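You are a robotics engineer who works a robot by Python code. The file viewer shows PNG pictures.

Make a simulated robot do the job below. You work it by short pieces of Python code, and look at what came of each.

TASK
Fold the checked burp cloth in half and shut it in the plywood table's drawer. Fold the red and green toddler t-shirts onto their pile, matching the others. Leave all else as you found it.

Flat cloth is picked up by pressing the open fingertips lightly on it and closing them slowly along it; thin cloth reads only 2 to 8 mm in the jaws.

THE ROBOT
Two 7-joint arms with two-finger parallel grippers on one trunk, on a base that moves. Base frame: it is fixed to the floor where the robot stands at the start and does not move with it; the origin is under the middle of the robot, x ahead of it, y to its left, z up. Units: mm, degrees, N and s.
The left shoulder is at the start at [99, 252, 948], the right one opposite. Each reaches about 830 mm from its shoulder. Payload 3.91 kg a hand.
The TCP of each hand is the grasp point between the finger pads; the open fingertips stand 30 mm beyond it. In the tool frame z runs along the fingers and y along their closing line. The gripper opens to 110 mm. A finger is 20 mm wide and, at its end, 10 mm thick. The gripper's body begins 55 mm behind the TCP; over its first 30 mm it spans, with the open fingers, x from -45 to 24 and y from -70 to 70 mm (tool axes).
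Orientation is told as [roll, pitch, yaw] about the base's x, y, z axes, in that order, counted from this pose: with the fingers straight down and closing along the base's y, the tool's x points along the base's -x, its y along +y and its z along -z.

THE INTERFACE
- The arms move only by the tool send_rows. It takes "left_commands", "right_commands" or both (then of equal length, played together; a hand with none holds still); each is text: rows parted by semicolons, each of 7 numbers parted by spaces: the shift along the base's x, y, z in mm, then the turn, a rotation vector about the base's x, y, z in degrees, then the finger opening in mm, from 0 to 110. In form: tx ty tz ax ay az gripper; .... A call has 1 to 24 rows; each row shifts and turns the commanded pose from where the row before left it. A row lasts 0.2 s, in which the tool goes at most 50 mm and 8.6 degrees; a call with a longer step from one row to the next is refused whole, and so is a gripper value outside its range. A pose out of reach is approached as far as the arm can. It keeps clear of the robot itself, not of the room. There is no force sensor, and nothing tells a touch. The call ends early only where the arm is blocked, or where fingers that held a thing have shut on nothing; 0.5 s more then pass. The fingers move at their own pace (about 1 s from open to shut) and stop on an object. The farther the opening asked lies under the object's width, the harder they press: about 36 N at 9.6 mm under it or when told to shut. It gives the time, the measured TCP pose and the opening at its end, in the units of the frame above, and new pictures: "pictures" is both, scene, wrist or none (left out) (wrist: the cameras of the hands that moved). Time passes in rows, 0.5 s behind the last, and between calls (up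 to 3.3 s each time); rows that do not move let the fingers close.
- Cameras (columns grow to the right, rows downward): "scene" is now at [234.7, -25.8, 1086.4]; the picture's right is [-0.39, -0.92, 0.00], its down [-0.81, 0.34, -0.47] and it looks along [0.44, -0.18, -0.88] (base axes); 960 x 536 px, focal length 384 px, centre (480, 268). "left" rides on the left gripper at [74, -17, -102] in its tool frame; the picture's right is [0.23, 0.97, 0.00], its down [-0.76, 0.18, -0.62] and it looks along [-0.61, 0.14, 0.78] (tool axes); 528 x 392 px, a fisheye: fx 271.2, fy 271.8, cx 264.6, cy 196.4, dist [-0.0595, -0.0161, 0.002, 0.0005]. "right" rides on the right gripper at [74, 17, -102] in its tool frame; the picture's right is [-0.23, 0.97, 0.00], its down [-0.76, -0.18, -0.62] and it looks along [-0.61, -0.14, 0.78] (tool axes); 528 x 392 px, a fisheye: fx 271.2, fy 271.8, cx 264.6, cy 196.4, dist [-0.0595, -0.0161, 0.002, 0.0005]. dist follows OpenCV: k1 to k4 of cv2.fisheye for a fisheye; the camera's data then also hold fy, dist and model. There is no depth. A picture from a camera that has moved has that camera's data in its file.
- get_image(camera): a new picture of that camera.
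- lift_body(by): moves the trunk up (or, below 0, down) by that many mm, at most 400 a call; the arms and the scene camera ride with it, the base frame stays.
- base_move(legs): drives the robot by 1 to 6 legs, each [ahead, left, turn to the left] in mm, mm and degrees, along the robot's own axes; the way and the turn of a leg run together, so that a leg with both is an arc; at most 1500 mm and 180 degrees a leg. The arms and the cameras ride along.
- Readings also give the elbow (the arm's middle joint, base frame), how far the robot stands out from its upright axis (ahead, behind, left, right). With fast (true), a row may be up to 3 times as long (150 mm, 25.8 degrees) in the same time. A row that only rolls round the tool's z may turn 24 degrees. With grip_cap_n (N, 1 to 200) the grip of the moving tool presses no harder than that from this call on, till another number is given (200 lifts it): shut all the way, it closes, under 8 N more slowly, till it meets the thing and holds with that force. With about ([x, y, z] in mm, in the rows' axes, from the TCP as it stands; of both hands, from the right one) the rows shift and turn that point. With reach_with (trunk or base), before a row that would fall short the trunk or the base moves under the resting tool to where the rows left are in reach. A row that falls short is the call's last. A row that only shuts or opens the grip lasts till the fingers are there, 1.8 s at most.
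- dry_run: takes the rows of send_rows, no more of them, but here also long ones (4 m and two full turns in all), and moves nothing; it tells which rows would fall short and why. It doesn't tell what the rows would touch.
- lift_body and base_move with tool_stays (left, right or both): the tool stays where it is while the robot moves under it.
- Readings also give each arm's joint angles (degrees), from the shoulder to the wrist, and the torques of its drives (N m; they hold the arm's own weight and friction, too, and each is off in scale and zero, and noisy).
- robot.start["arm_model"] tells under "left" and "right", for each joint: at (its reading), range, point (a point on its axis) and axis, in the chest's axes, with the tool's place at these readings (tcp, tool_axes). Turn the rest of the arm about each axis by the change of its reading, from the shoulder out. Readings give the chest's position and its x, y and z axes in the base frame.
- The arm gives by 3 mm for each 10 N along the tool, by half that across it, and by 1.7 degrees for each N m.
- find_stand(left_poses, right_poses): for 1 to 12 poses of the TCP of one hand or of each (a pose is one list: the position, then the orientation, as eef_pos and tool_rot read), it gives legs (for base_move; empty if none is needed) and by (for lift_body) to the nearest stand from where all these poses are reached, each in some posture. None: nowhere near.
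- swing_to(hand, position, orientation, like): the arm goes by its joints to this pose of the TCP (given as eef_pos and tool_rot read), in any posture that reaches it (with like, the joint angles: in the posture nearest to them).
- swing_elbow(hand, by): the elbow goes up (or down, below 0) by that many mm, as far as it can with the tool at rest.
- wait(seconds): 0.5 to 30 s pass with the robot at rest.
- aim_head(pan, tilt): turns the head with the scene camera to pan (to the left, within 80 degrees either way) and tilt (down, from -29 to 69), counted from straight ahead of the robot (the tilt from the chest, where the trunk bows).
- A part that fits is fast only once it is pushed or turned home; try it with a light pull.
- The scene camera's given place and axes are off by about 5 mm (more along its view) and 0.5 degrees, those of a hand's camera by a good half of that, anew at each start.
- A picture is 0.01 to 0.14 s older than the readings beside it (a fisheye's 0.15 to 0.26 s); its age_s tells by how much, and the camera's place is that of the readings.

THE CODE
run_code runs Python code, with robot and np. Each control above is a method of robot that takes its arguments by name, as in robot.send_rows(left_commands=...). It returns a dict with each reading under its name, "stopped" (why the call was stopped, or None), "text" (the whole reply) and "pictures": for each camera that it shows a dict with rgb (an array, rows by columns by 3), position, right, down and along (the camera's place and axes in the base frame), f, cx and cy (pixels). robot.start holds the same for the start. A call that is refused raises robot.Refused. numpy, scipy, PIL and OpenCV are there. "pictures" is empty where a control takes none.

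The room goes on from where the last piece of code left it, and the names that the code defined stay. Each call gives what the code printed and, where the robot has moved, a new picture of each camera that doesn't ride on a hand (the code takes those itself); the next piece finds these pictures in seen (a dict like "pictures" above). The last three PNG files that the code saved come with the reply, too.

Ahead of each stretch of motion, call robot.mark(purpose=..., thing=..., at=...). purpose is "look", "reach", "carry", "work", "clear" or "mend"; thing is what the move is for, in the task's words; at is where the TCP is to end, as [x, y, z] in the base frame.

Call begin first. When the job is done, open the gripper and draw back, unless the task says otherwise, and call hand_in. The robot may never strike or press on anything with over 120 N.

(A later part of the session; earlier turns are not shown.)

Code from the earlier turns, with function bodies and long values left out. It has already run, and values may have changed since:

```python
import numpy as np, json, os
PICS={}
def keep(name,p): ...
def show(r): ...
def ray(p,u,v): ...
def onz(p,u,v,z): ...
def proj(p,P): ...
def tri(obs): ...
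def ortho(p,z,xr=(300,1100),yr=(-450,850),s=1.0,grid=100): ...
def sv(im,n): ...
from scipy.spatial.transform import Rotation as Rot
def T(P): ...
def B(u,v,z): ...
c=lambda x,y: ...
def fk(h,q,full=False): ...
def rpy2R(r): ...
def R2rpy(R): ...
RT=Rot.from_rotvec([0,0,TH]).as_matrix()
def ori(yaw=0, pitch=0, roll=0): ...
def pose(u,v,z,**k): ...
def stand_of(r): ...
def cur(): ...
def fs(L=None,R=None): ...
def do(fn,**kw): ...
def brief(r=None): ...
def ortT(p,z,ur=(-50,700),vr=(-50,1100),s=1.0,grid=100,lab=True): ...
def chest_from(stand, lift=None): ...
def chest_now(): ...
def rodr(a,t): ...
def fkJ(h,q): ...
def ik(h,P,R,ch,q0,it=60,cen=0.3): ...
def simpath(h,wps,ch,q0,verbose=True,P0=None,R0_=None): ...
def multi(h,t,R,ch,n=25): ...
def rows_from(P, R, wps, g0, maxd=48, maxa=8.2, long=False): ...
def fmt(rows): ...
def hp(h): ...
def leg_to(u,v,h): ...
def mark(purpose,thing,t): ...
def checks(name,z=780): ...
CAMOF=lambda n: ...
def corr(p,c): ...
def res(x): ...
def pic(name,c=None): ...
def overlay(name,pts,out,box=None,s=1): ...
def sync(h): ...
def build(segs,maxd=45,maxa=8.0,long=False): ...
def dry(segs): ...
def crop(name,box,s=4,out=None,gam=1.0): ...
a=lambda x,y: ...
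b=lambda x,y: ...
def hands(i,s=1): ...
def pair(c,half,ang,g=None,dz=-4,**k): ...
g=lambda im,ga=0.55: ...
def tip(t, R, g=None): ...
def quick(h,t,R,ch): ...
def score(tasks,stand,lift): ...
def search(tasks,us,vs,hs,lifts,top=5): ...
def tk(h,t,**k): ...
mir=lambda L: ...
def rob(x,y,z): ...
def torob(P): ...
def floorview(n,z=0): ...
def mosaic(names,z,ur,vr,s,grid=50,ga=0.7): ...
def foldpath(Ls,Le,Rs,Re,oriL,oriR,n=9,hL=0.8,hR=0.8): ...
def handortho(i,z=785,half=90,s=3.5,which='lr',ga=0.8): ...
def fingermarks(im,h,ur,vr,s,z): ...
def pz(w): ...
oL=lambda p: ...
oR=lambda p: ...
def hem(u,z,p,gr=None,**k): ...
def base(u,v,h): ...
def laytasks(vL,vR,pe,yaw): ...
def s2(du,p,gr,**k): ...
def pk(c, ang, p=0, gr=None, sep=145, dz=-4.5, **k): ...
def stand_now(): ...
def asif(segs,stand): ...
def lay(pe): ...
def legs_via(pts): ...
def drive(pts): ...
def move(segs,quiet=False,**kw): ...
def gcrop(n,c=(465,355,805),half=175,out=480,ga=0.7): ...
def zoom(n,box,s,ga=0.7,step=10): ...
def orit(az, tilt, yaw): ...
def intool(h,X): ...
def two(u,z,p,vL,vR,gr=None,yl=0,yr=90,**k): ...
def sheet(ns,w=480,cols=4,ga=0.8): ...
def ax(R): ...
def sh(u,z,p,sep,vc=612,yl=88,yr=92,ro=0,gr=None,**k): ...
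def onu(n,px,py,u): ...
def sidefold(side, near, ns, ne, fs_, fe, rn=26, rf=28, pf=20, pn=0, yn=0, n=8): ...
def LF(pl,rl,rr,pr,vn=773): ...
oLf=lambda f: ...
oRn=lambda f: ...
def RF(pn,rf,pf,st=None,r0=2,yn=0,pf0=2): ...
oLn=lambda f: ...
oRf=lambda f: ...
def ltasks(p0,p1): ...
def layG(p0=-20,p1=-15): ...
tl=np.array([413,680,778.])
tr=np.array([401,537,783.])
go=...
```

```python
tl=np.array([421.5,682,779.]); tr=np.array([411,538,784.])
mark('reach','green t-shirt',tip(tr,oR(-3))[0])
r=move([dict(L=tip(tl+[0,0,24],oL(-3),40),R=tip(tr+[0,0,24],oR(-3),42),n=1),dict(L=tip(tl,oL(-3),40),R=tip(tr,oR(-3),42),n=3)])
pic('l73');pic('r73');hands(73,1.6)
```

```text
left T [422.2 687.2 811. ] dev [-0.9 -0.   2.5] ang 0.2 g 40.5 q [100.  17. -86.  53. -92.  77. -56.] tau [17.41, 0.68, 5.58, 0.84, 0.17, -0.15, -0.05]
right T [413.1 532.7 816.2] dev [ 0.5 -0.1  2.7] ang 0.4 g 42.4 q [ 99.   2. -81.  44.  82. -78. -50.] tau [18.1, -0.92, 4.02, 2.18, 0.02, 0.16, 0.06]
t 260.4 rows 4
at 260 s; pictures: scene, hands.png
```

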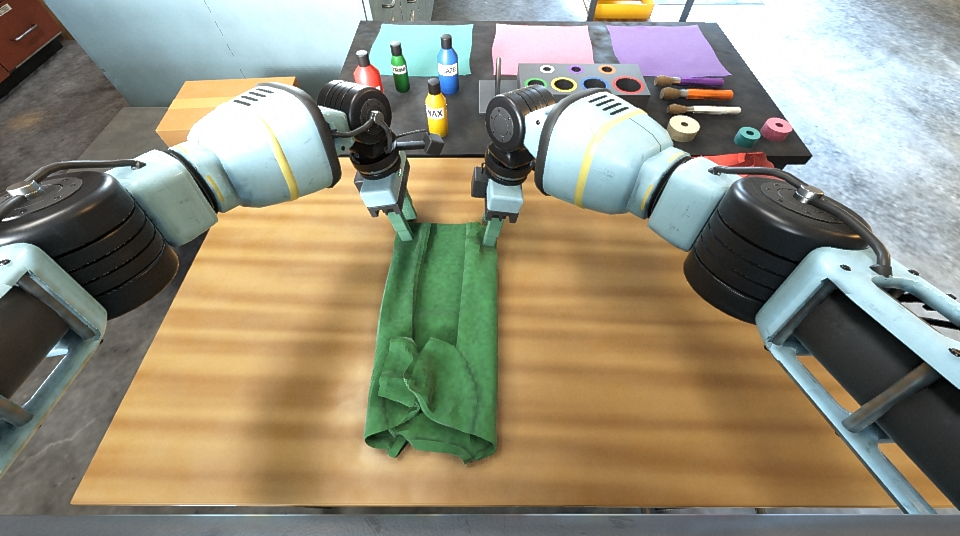

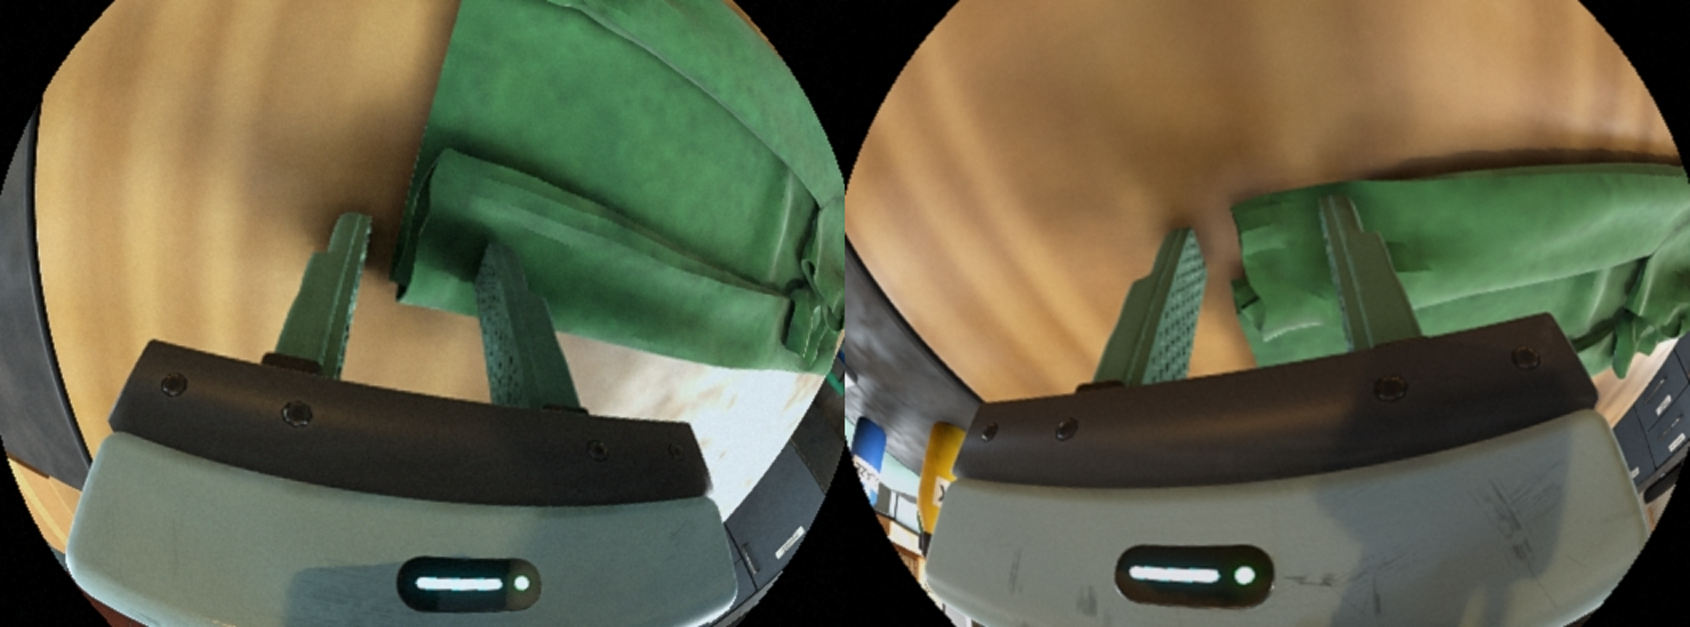

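```python
tl2=tl+[-17,0,-1.5]; tr2=tr+[-18,0,-1.5]
r=move([dict(L=tip(tl+[-3,0,-1.5],oL(-3),34),R=tip(tr+[-3,0,-1.5],oR(-3),35),n=1),dict(L=tip(tl2,oL(-3),0),R=tip(tr2,oR(-3),0),n=5),dict(L=(None,None,0),R=(None,None,0))])
pic('l74');pic('r74');hands(74,1.6)
```

```text
left T [407.1 687.  811.4] dev [ 1.  -0.2  4.4] ang 0.3 g 8.4 q [ 99.  20. -86.  60. -93.  77. -52.] tau [14.19, 1.65, 4.65, 0.91, 0.32, 0.48, -0.05]
right T [396.7 532.4 816.4] dev [ 2.1 -0.4  4.4] ang 0.2 g 2.9 q [ 99.   6. -84.  52.  83. -78. -45.] tau [15.25, -0.68, 3.88, 1.98, 0.14, -0.39, 0.04]
t 261.9 rows 7
at 262 s; pictures: scene, hands.png
```

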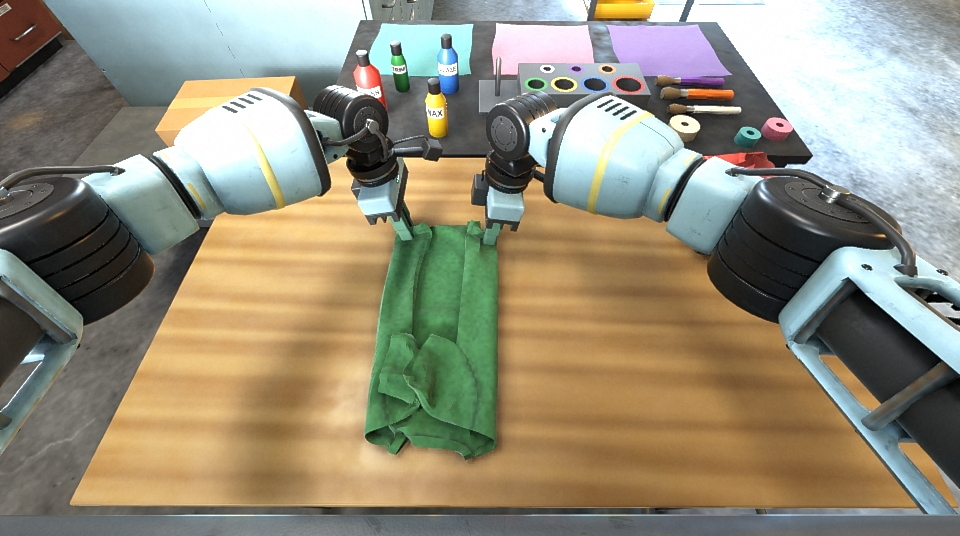

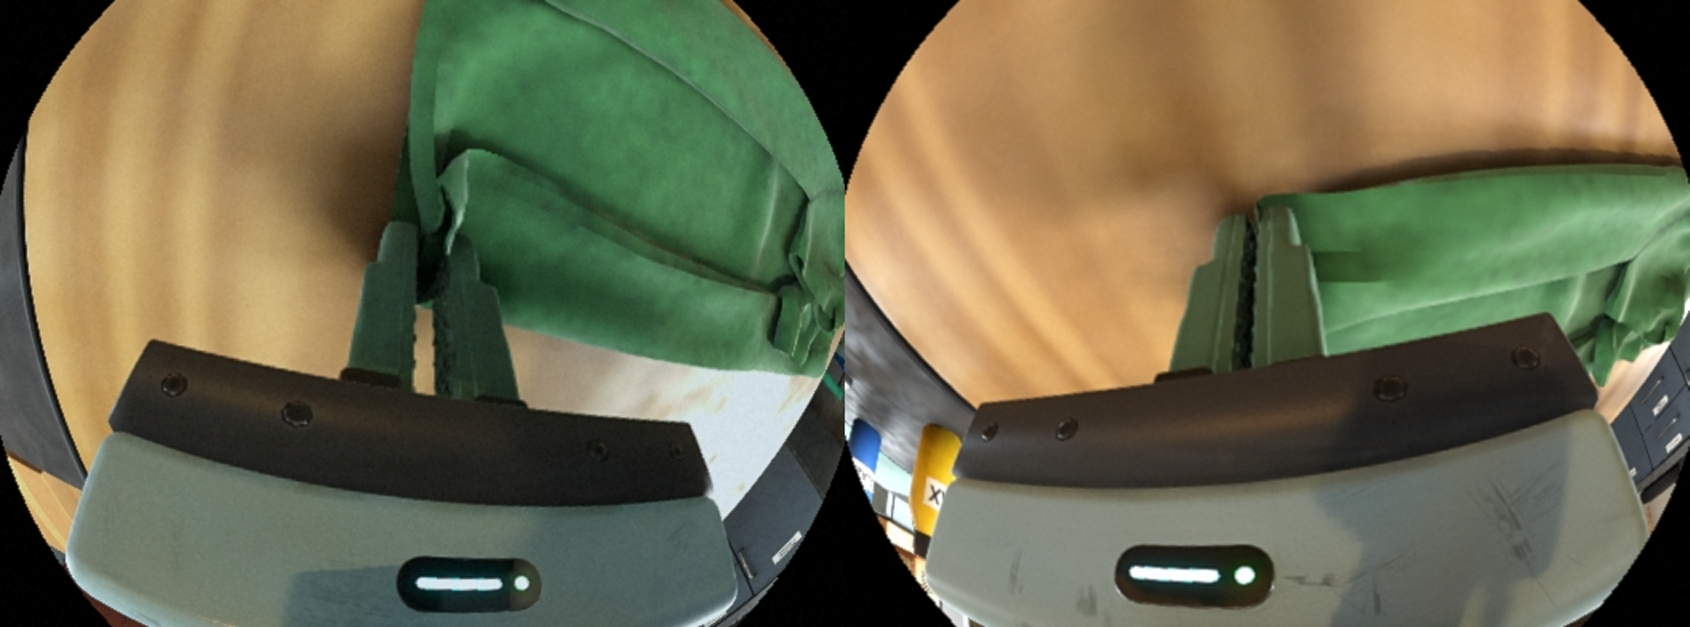

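```python
Ls=np.array([405.5,682,782.]); Rs=np.array([394.5,538,787.]); Le=np.array([102,685,811.]); Re=np.array([103,541,815.5])
for pe in [18,14,10]:
    pf=lambda f:-3+(pe+3)*min(1,f*1.3)
    A=foldpath(Ls,Le,Rs,Re,lambda f:oL(pf(f)),lambda f:oR(pf(f)),n=11,hL=0.72,hR=0.72)
    Bq=[dict(L=tip((74,685,812),oL(4),58),R=tip((74,541,816),oR(4),58)),dict(L=tip((74,685,782),oL(5),58),R=tip((74,541,786),oR(5),58))]
    print(pe,end=' '); dry(A+Bq)
```

```text
18 DRY left hand would fall short: row 8, 9, 10, 11, 12 (row 8: joint 4 at its end (1 is at the shoulder); short by 4.0 mm and 0.0 degrees; another posture of the arm reaches the last pose; with reach_with the robot looks for a place from which the rows are in reach)
14 DRY left hand would fall short: row 9, 10, 11, 12 (row 9: joint 4 at its end (1 is at the shoulder); short by 23.0 mm and 1.0 degrees; another posture of the arm reaches the last pose; with reach_with the robot looks for a place from which the rows are in reach)
10 DRY left hand would fall short: row 9, 10 (row 9: joint 4 at its end (1 is at the shoulder); short by 5.0 mm and 0.0 degrees; another posture of the arm reaches the last pose; with reach_with the robot looks for a place from which the rows are in reach)
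at 262 s; pictures: scene
```

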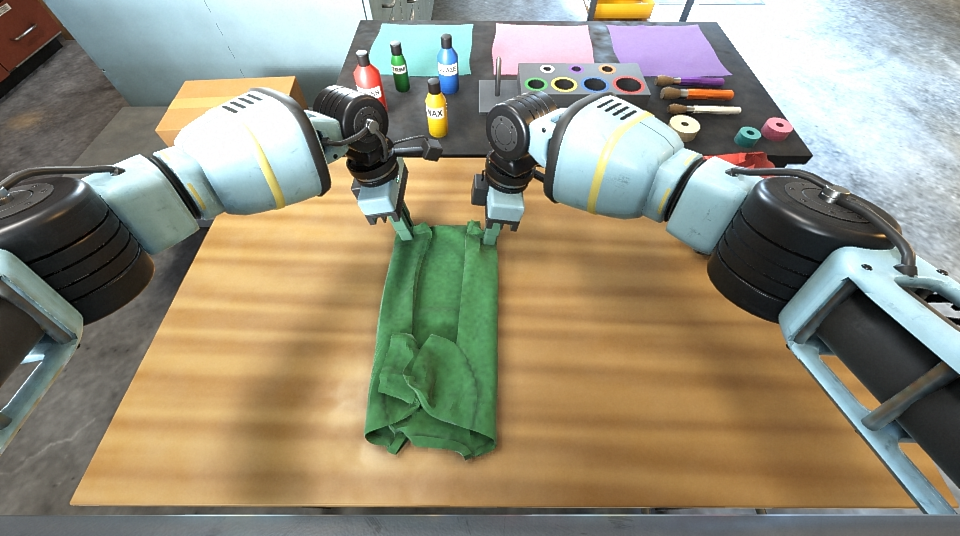

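```python
for pe,rl in [(12,-4),(8,-5),(5,-6)]:
    pf=lambda f:-3+(pe+3)*f
    A=foldpath(Ls,Le,Rs,Re,lambda f:ori(yaw=90,roll=-10+(rl+10)*f,pitch=pf(f)),lambda f:oR(pf(f)),n=11,hL=0.72,hR=0.72)
    Bq=[dict(L=tip((74,685,812),ori(yaw=90,roll=rl,pitch=3),58),R=tip((74,541,816),oR(3),58)),dict(L=tip((74,685,782),ori(yaw=90,roll=rl,pitch=4),58),R=tip((74,541,786),oR(4),58))]
    print(pe,rl,end=' '); dry(A+Bq)
```

```text
12 -4 DRY left hand would fall short: row 10 (row 10: joint 4 at its end (1 is at the shoulder); short by 17.0 mm and 1.0 degrees; another posture of the arm reaches the last pose; with reach_with the robot looks for a place from which the rows are in reach)
8 -5 DRY every row is in reach
5 -6 DRY every row is in reach
at 262 s; pictures: scene
```

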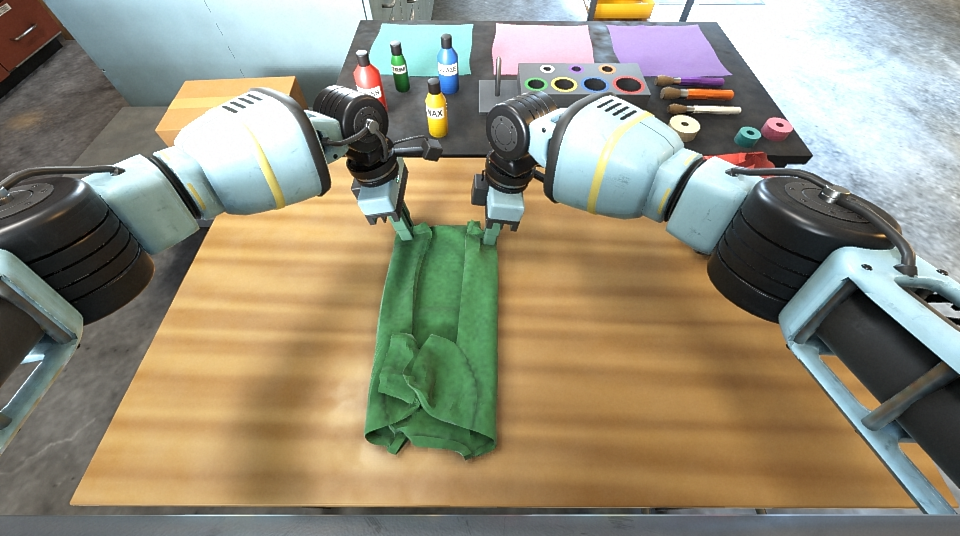

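```python
pe,rl=7,-5
pf=lambda f:-3+(pe+3)*f
oLh=lambda f:ori(yaw=90,roll=-10+(rl+10)*f,pitch=pf(f)); oRh=lambda f:oR(pf(f))
A=foldpath(Ls,Le,Rs,Re,oLh,oRh,n=12,hL=0.72,hR=0.72)
mark('work','green t-shirt',tip(Re,oRh(1))[0])
r=move(A)
pic('s75');pic('l75');pic('r75');hands(75,1.8)
handortho(75,792,110,3.2)
sv(mosaic(['s75'],795,(0,350),(430,800),2.8,50,0.8),'ort.png')
```

```text
left T [ 96.6 687.4 839.9] dev [-1.8 -0.2 -0.8] ang 0.2 g 3.6 q [  97.   43.  -99.  142. -124.   84.   12.] tau [11.24, 2.28, 6.81, 2.72, 0.12, -0.1, -0.08]
right T [100.1 535.5 844.8] dev [ 0.7 -0.3 -0. ] ang 0.5 g 2.9 q [ 95.  22. -95. 131.  57. -86.  20.] tau [13.23, 0.07, 7.23, 3.03, -0.07, 0.07, -0.04]
t 264.7 rows 12
at 265 s; pictures: scene, hands.png, ho.png, ort.png
```

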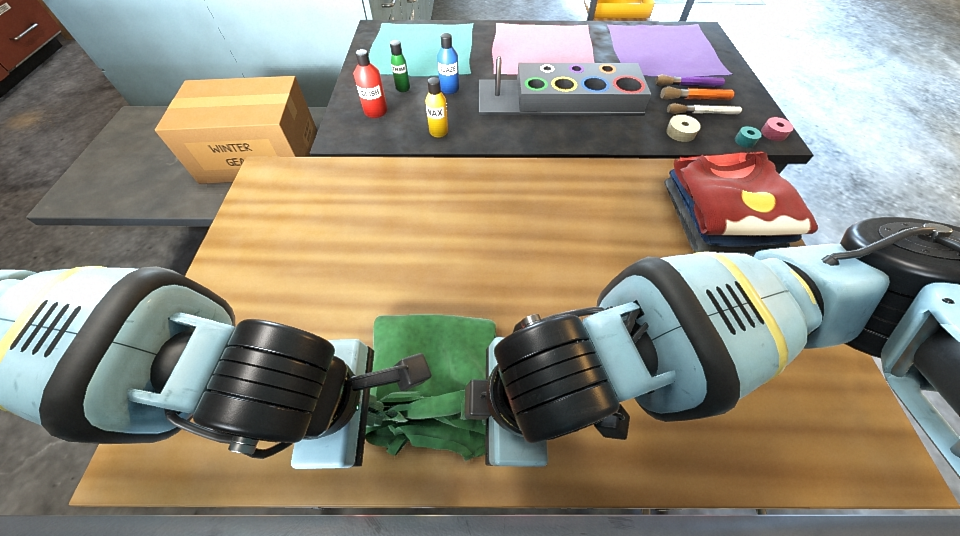

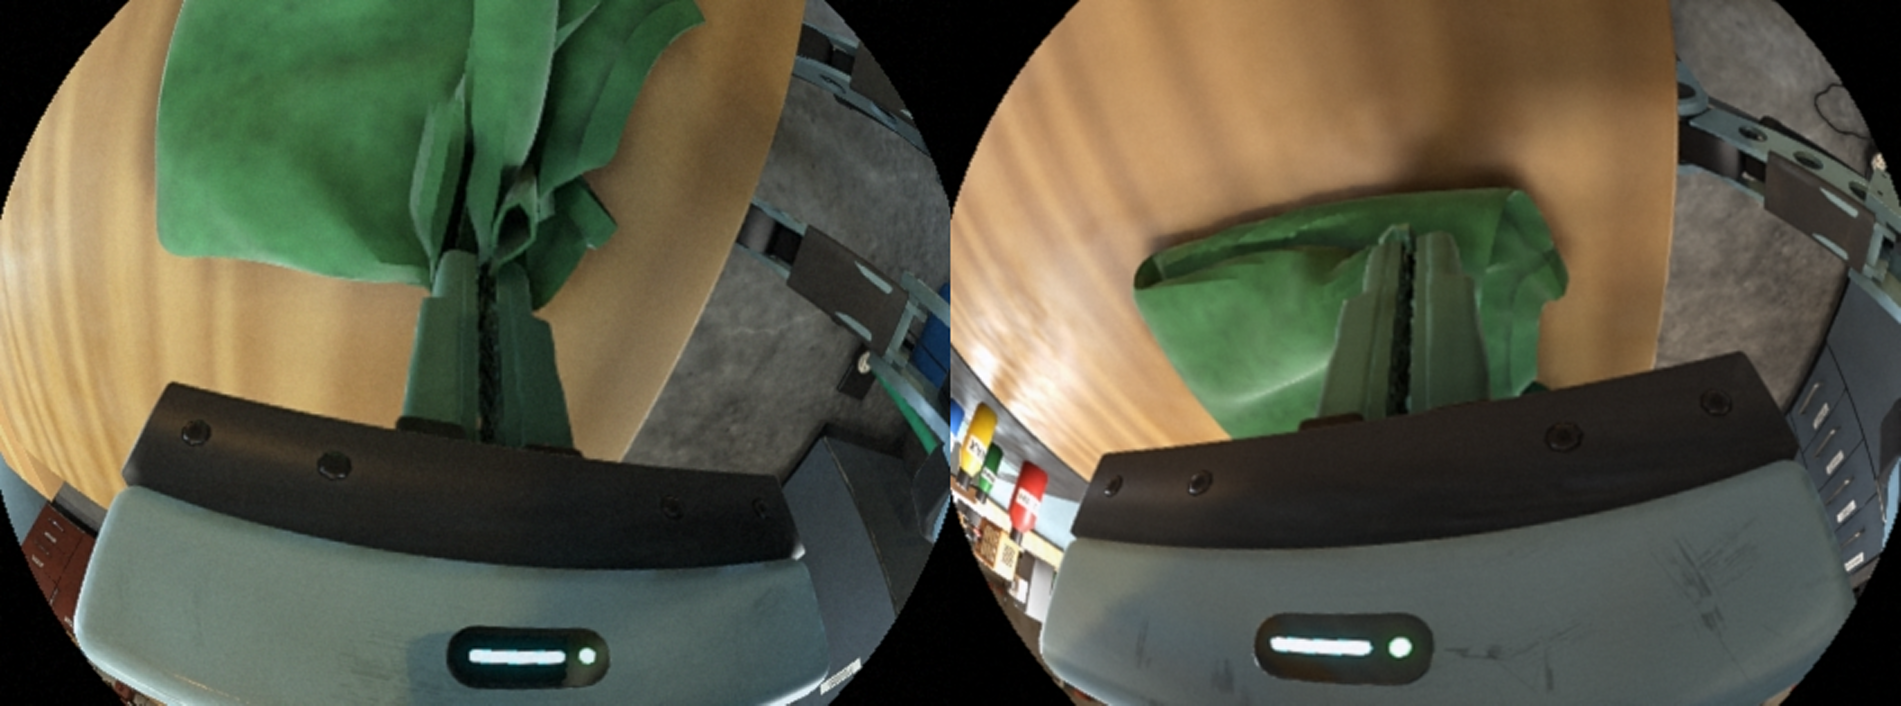

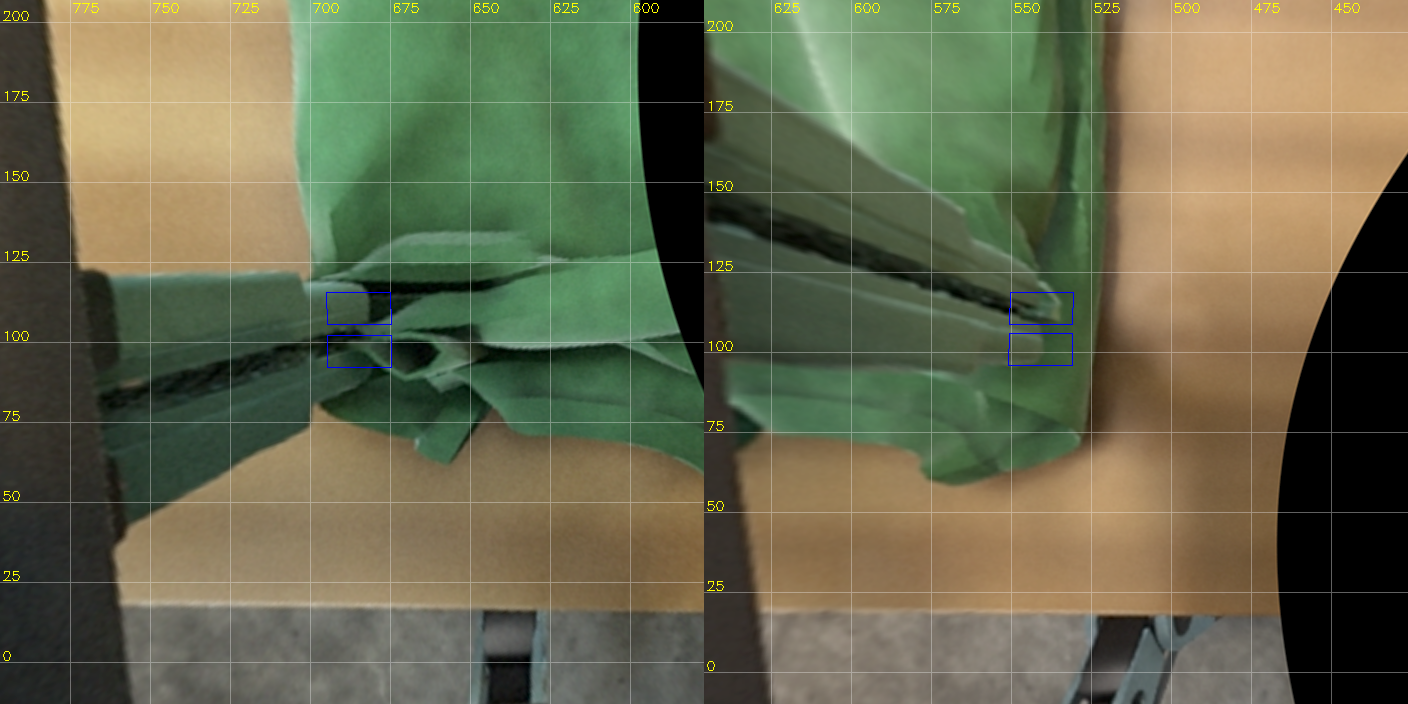

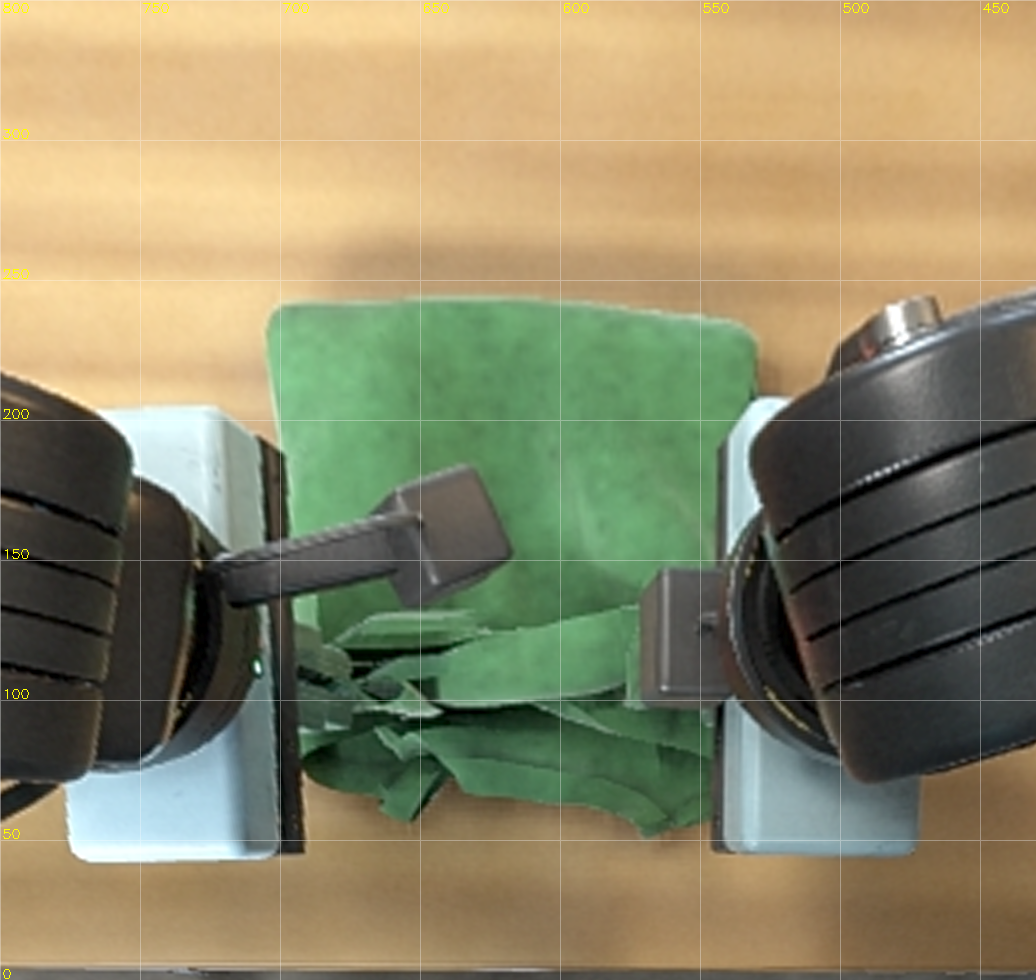

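```python
RLp=ori(yaw=90,roll=-5,pitch=3); RRp=oR(3)
mark('reach','green t-shirt',tip((77,541,817),RRp)[0])
r=move([dict(L=tip((78,685,815),RLp,56),R=tip((77,541,818),RRp,58),n=4)])
pic('s76');pic('l76');pic('r76');hands(76,1.8)
handortho(76,795,100,3.5)
sv(zoom('s76',(340,300,520,480),6,0.8,10),'z.png')
```

```text
left T [ 75.4 687.3 844.7] dev [-1.1 -0.3 -0.1] ang 0.2 g 55.7 q [  96.   43.  -98.  144. -120.   85.   13.] tau [10.53, 1.41, 6.54, 2.2, 0.19, -0.01, -0.11]
right T [ 75.8 535.1 847.5] dev [ 0.3 -0.7 -0. ] ang 0.1 g 57.8 q [ 94.  22. -95. 134.  60. -86.  22.] tau [12.17, -0.21, 7.13, 2.89, -0.02, 0.11, -0.06]
t 266.0 rows 4
at 266 s; pictures: scene, hands.png, ho.png, z.png
```

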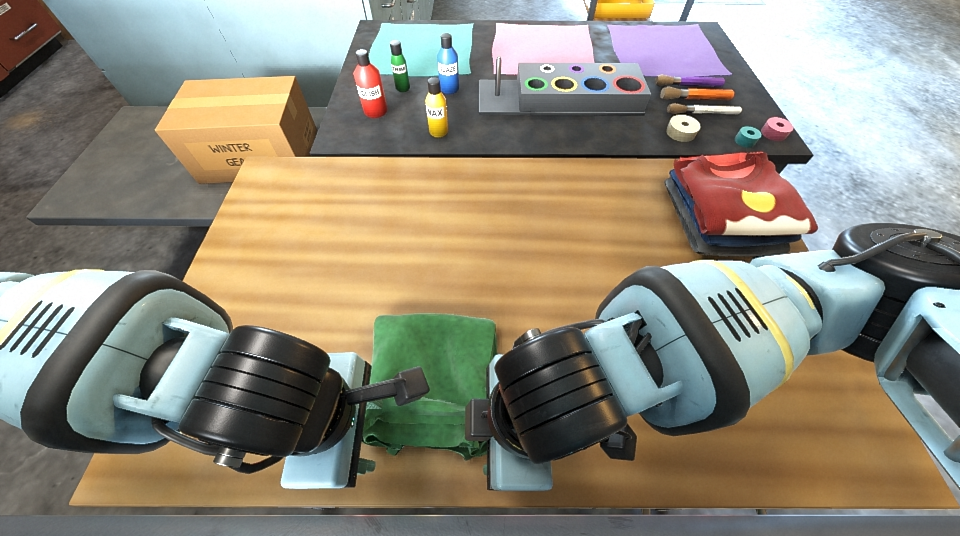

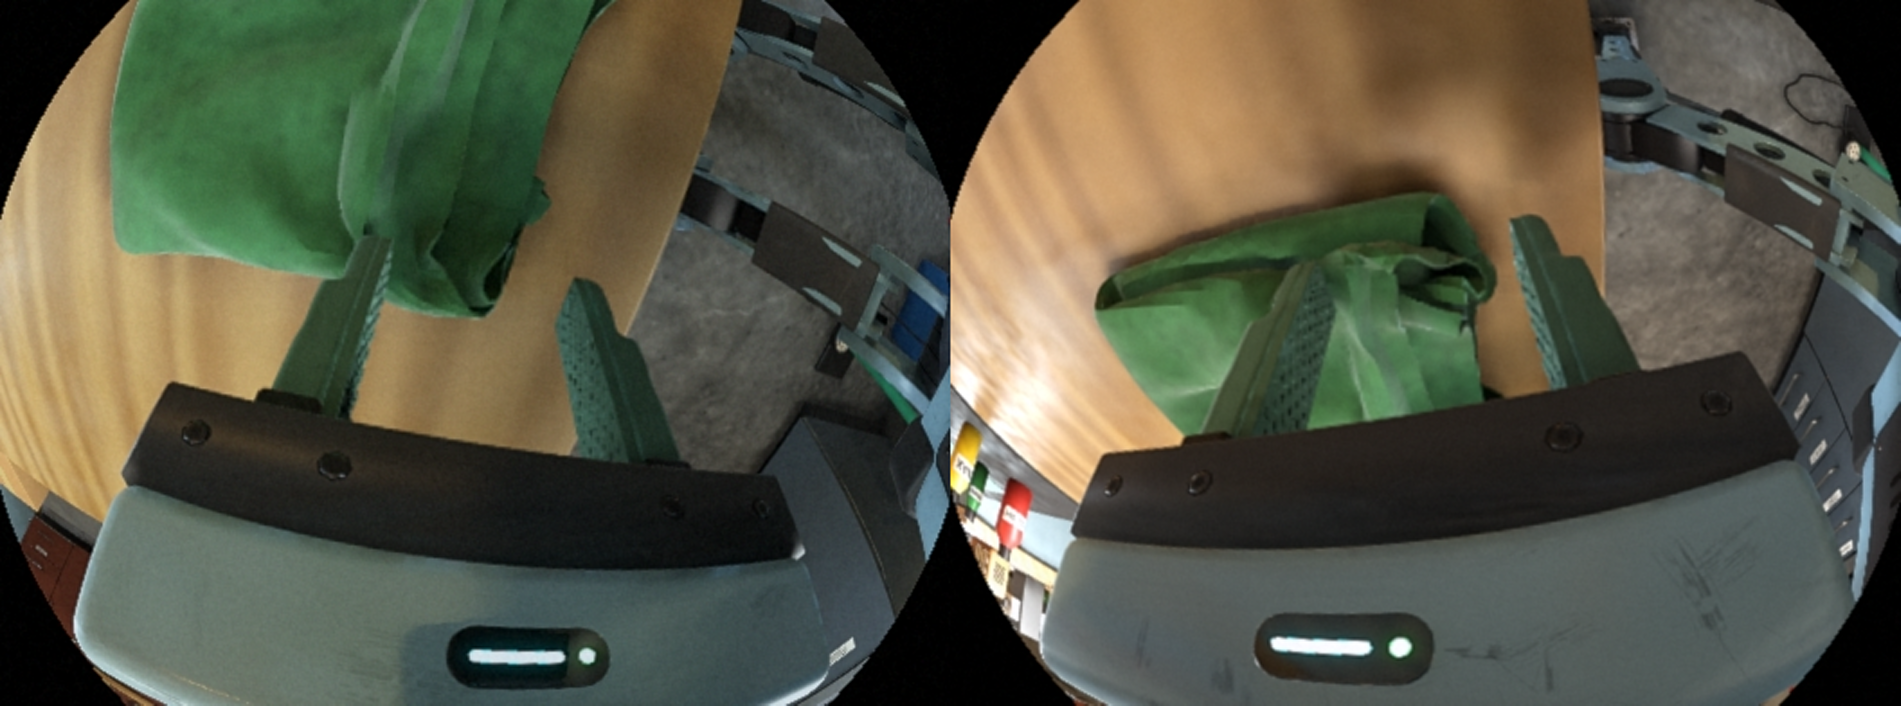

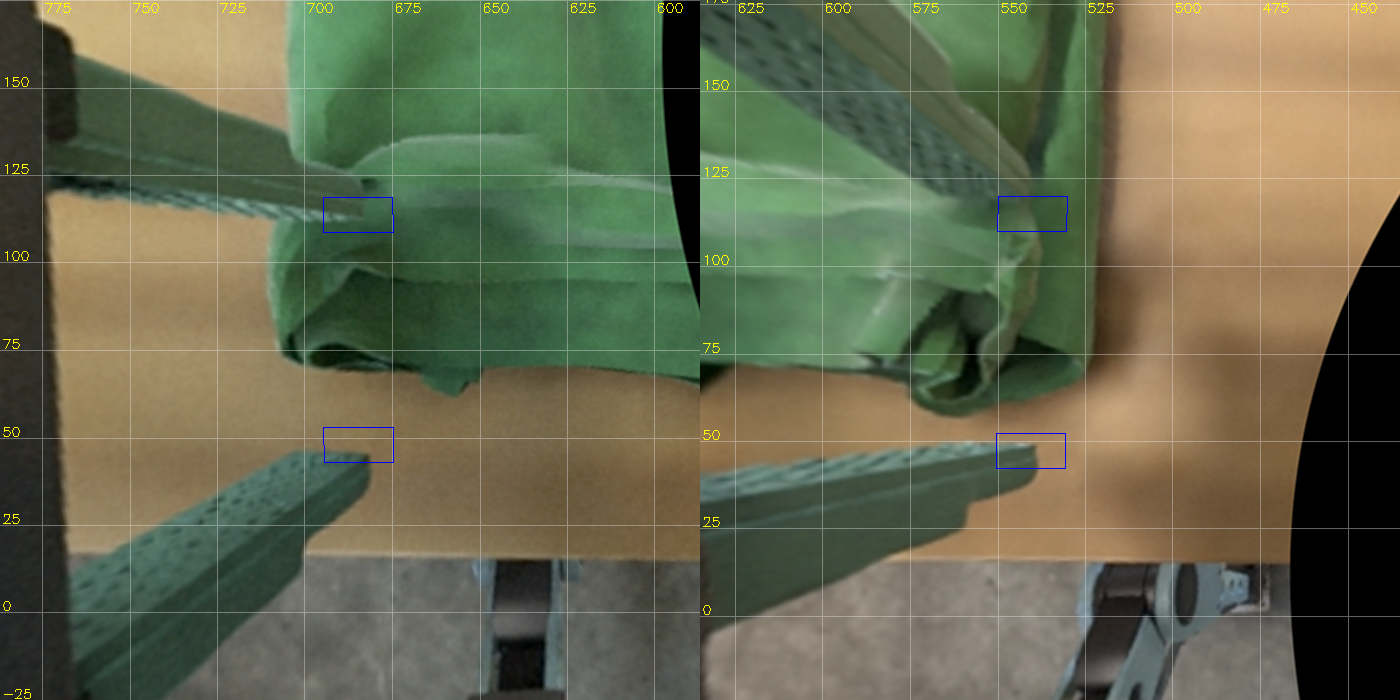

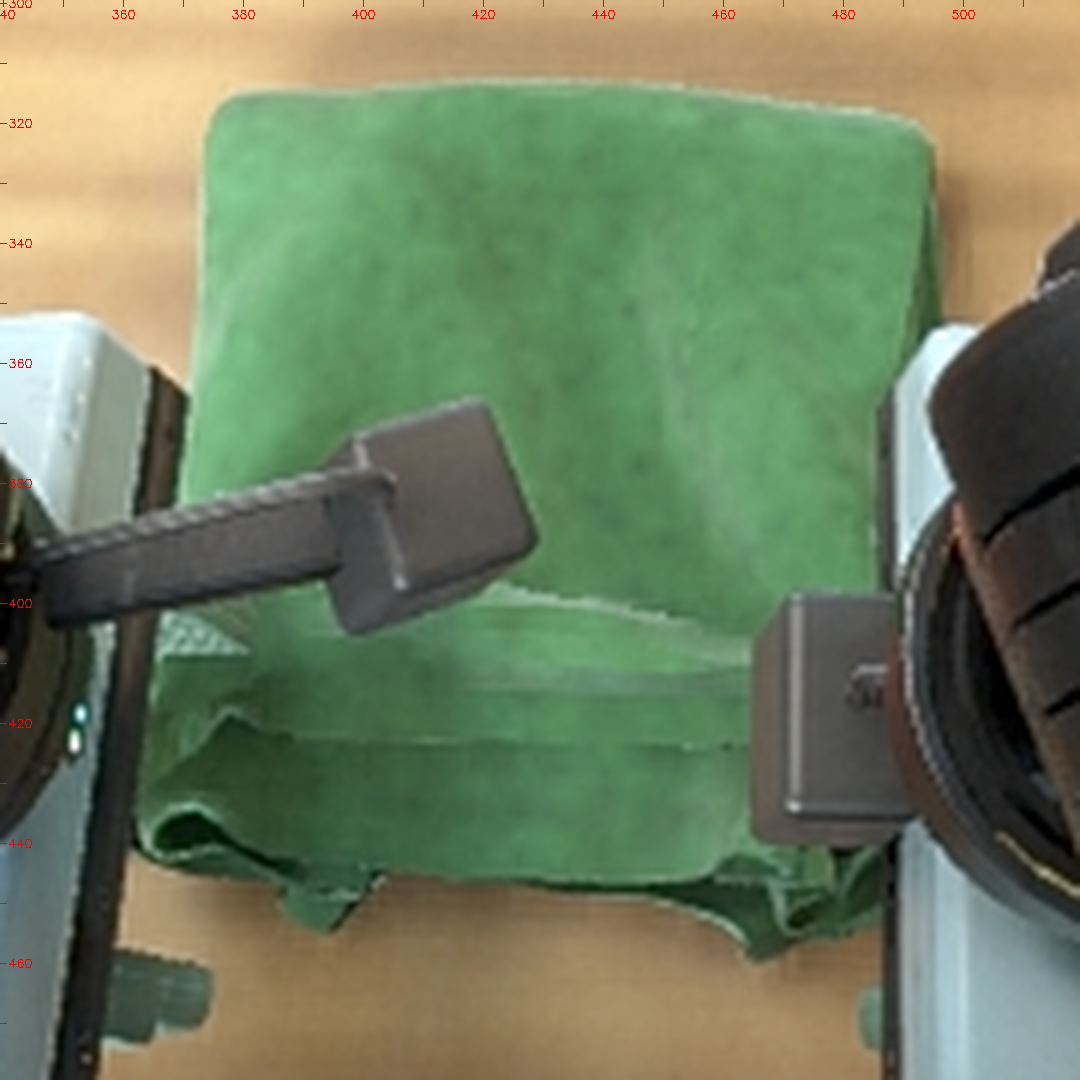

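```python
RLp=ori(yaw=90,roll=-5,pitch=4.5); RRp=oR(4.5)
tl=np.array([78,684,780.]); tr=np.array([77,544,785.])
mark('reach','green t-shirt',tip(tr,RRp)[0])
S=[dict(L=tip(tl,RLp,56),R=tip(tr,RRp,58),n=4)]
dry(S)
r=move(S)
pic('l77');pic('r77');hands(77,1.8)
```

```text
DRY every row is in reach
left T [ 75.1 686.5 812.9] dev [-0.6 -0.1  3.1] ang 0.4 g 55.7 q [  93.   42. -102.  142. -128.   83.   13.] tau [7.64, 1.29, 3.85, 1.82, 0.32, -0.15, -0.05]
right T [ 74.9 538.8 815.2] dev [0.2 0.  0.7] ang 0.1 g 57.8 q [ 92.  21. -99. 131.  53. -84.  22.] tau [11.39, -0.09, 5.37, 3.29, 0.08, -0.06, 0.09]
t 267.1 rows 4
at 267 s; pictures: scene, hands.png
```

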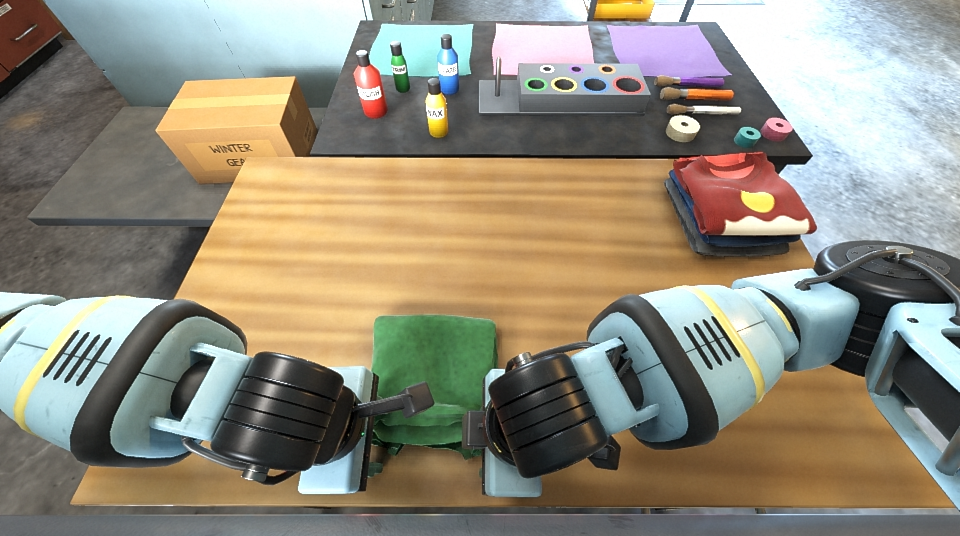

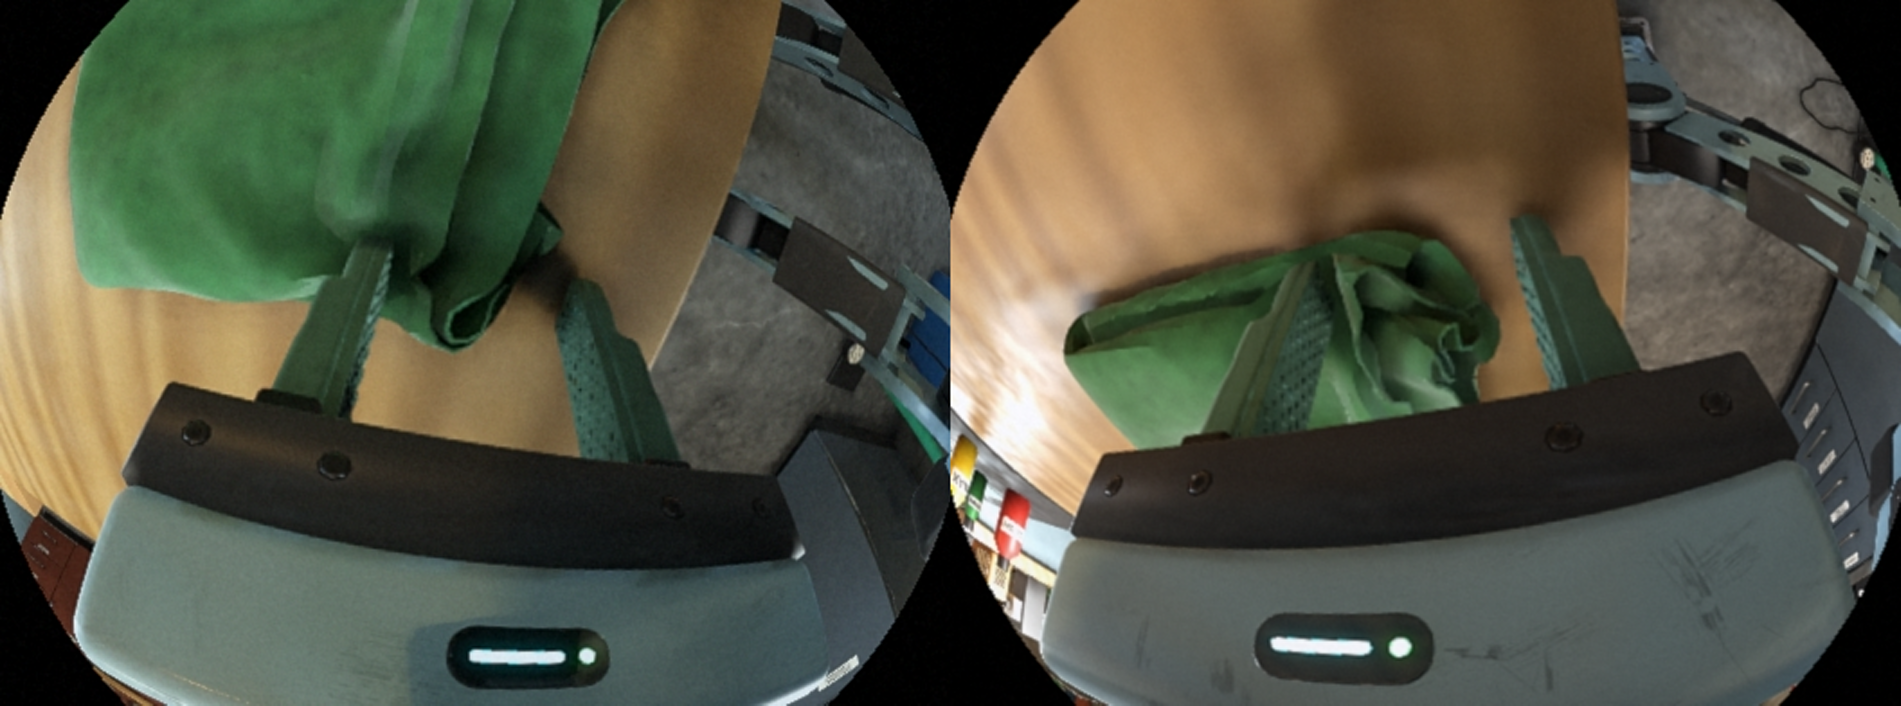

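```python
RLq=ori(yaw=90,roll=-5,pitch=6); RRq=oR(5)
tl2=tl+[25,0,-1]; tr2=tr+[26,0,-3.5]
r=move([dict(L=tip(tl+[3,0,-1],RLq,50),R=tip(tr+[2,0,-3],RRq,54),n=1),dict(L=tip(tl2,RLq,0),R=tip(tr2,RRq,0),n=7),dict(L=(None,None,0),R=(None,None,0))])
pic('s78');pic('l78');pic('r78');hands(78,1.8)
```

```text
left T [ 96.1 685.2 814.2] dev [-3.7 -1.4  5.5] ang 0.5 g 6.1 q [  94.   42. -101.  139. -128.   82.   10.] tau [8.6, 3.56, 3.56, -1.24, -0.25, 0.37, -0.15]
right T [ 98.2 539.2 815.7] dev [-2.1  0.4  4.8] ang 0.5 g 5.3 q [ 92.  22. -98. 128.  55. -82.  18.] tau [11.2, 1.9, 4.03, 0.14, -0.35, -0.53, -0.02]
t 269.1 rows 9
at 269 s; pictures: scene, hands.png
```

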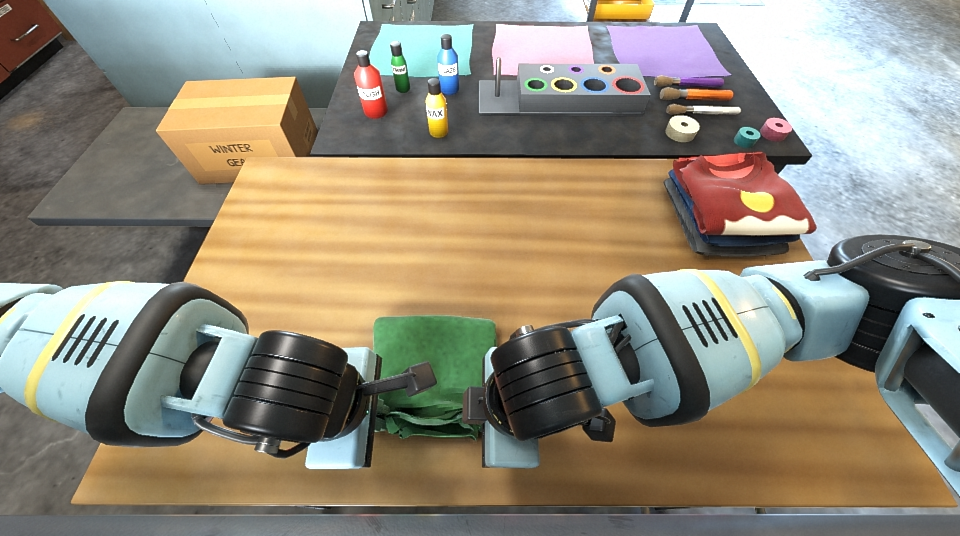

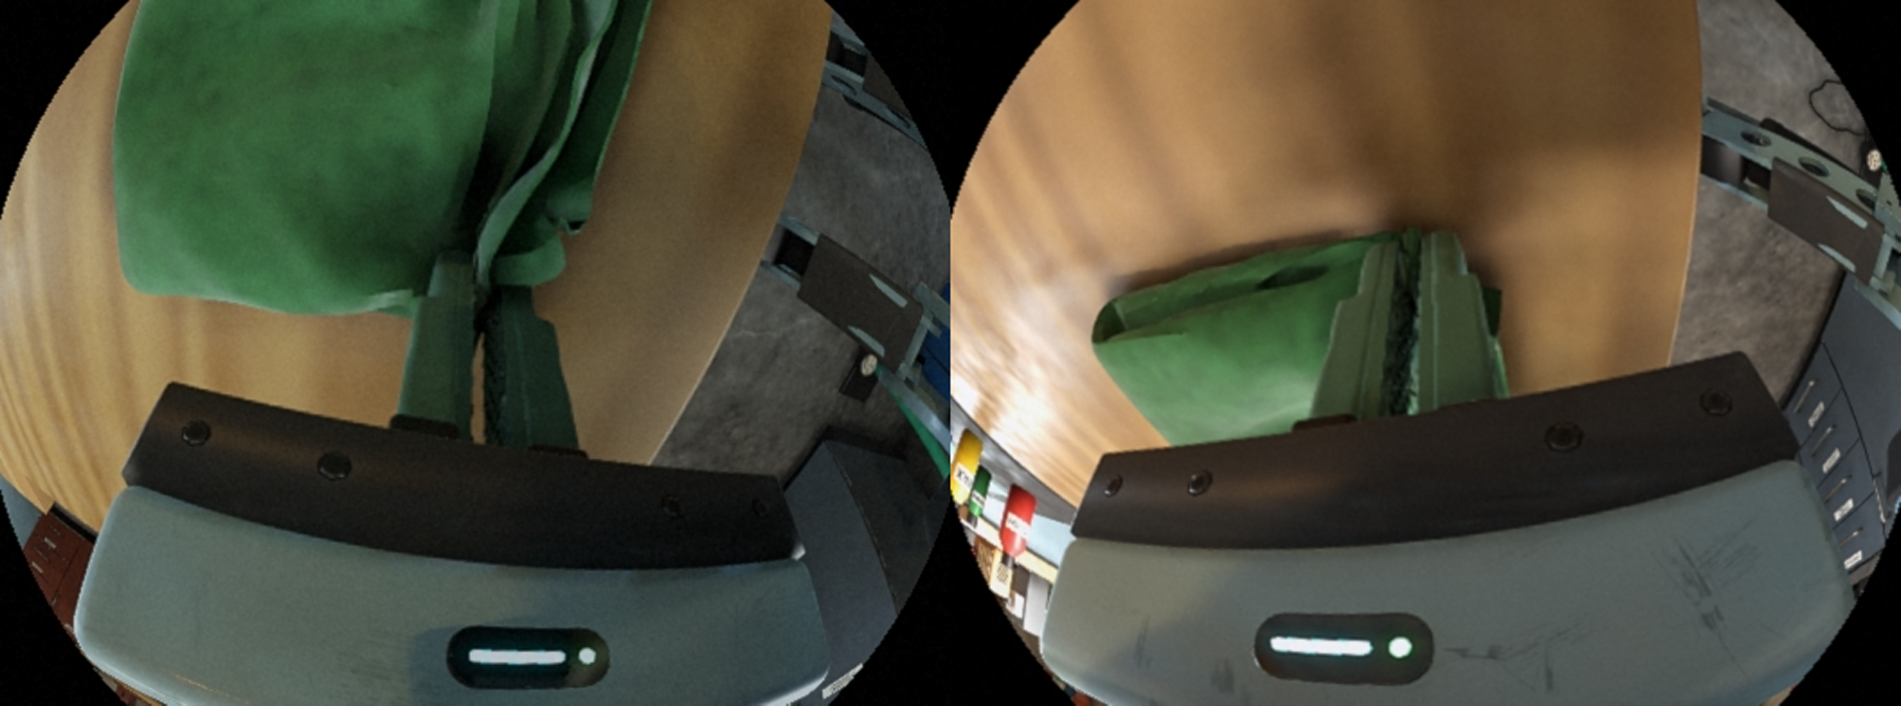

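```python
ST=(300,-290,55)
def pkg(c,ang,p=0,gr=None,sep=141,rl=-8,rr=10,**k):
    Rz=Rot.from_rotvec([0,0,np.radians(ang-90)]).as_matrix(); d=Rz@np.array([0,sep/2,0]); c=np.array(c,float)
    Rl=RT@Rz@RT.T@ori(yaw=90,roll=rl,pitch=p); Rr=RT@Rz@RT.T@ori(yaw=90,roll=rr,pitch=p)
    return dict(L=tip(c+d+np.array([0,0,-4.5]),Rl,gr),R=tip(c-d,Rr,gr),**k)
lift=[pkg((112,614,815),90,2,rl=-5,n=2),pkg((150,614,872),90,-4,rl=-6),pkg((205,614,925),90,-10,rl=-7),pkg((250,625,980),88,-14)]
LAY=[pkg((360,109,1040),93,-20),pkg((375,109,1000),93,-20),pkg((450,112,930),93,-20),pkg((530,116,858),93,-15),pkg((565,118,862),93,-15)]
for st in [(300,-290,55),(260,-285,48),(350,-295,62)]:
    A=asif(LAY,st); print(st,np.round(A[0]['L'][0]),np.round(A[0]['R'][0]),end=' '); dry(lift+A)
```

```text
(300, -290, 55) [ 223.  772. 1063.] [ 105.  680. 1068.] DRY every row is in reach
(260, -285, 48) [ 216.  789. 1063.] [ 111.  683. 1068.] DRY every row is in reach
(350, -295, 62) [ 227.  765. 1063.] [  99.  688. 1068.] DRY every row is in reach
at 269 s; pictures: scene
```

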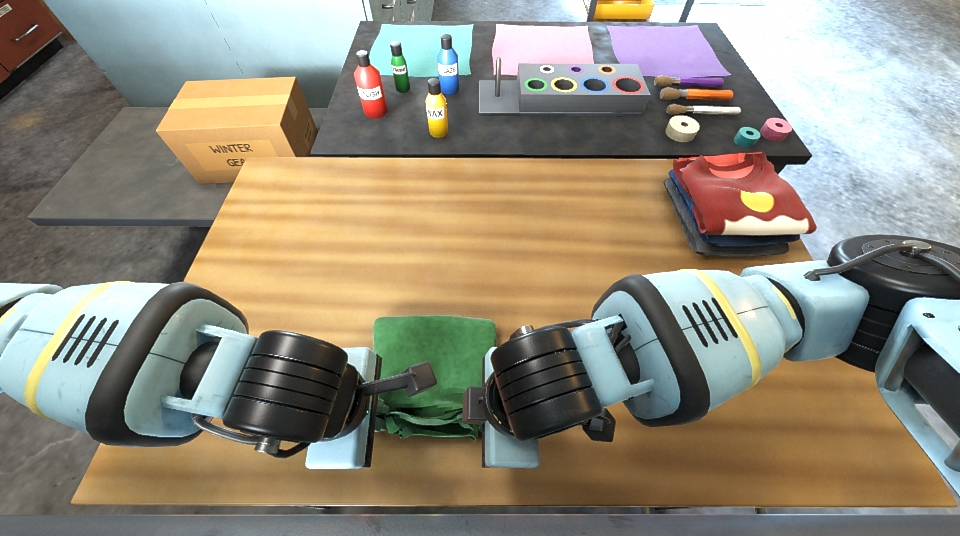

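```python
mark('carry','green t-shirt',tip((530,116,858),ori(yaw=90,pitch=-15))[0])
r=move(lift)
pic('s79');pic('l79');pic('r79');hands(79,1.8)
```

```text
left T [ 259.9  699.9 1002.9] dev [ 0.   0.6 -1.4] ang 0.2 g 5.9 q [115.  37. -81. 100. -74.  98. -28.] tau [16.17, 0.32, 9.08, -0.77, 0.45, 0.11, -0.12]
right T [ 255.1  548.3 1008.7] dev [ 0.5 -0.9  0. ] ang 0.4 g 4.6 q [112.  16. -76.  91. 102. -96. -14.] tau [18.81, -0.24, 8.52, 0.58, 0.33, -0.12, 0.04]
t 272.0 rows 8
at 272 s; pictures: scene, hands.png
```

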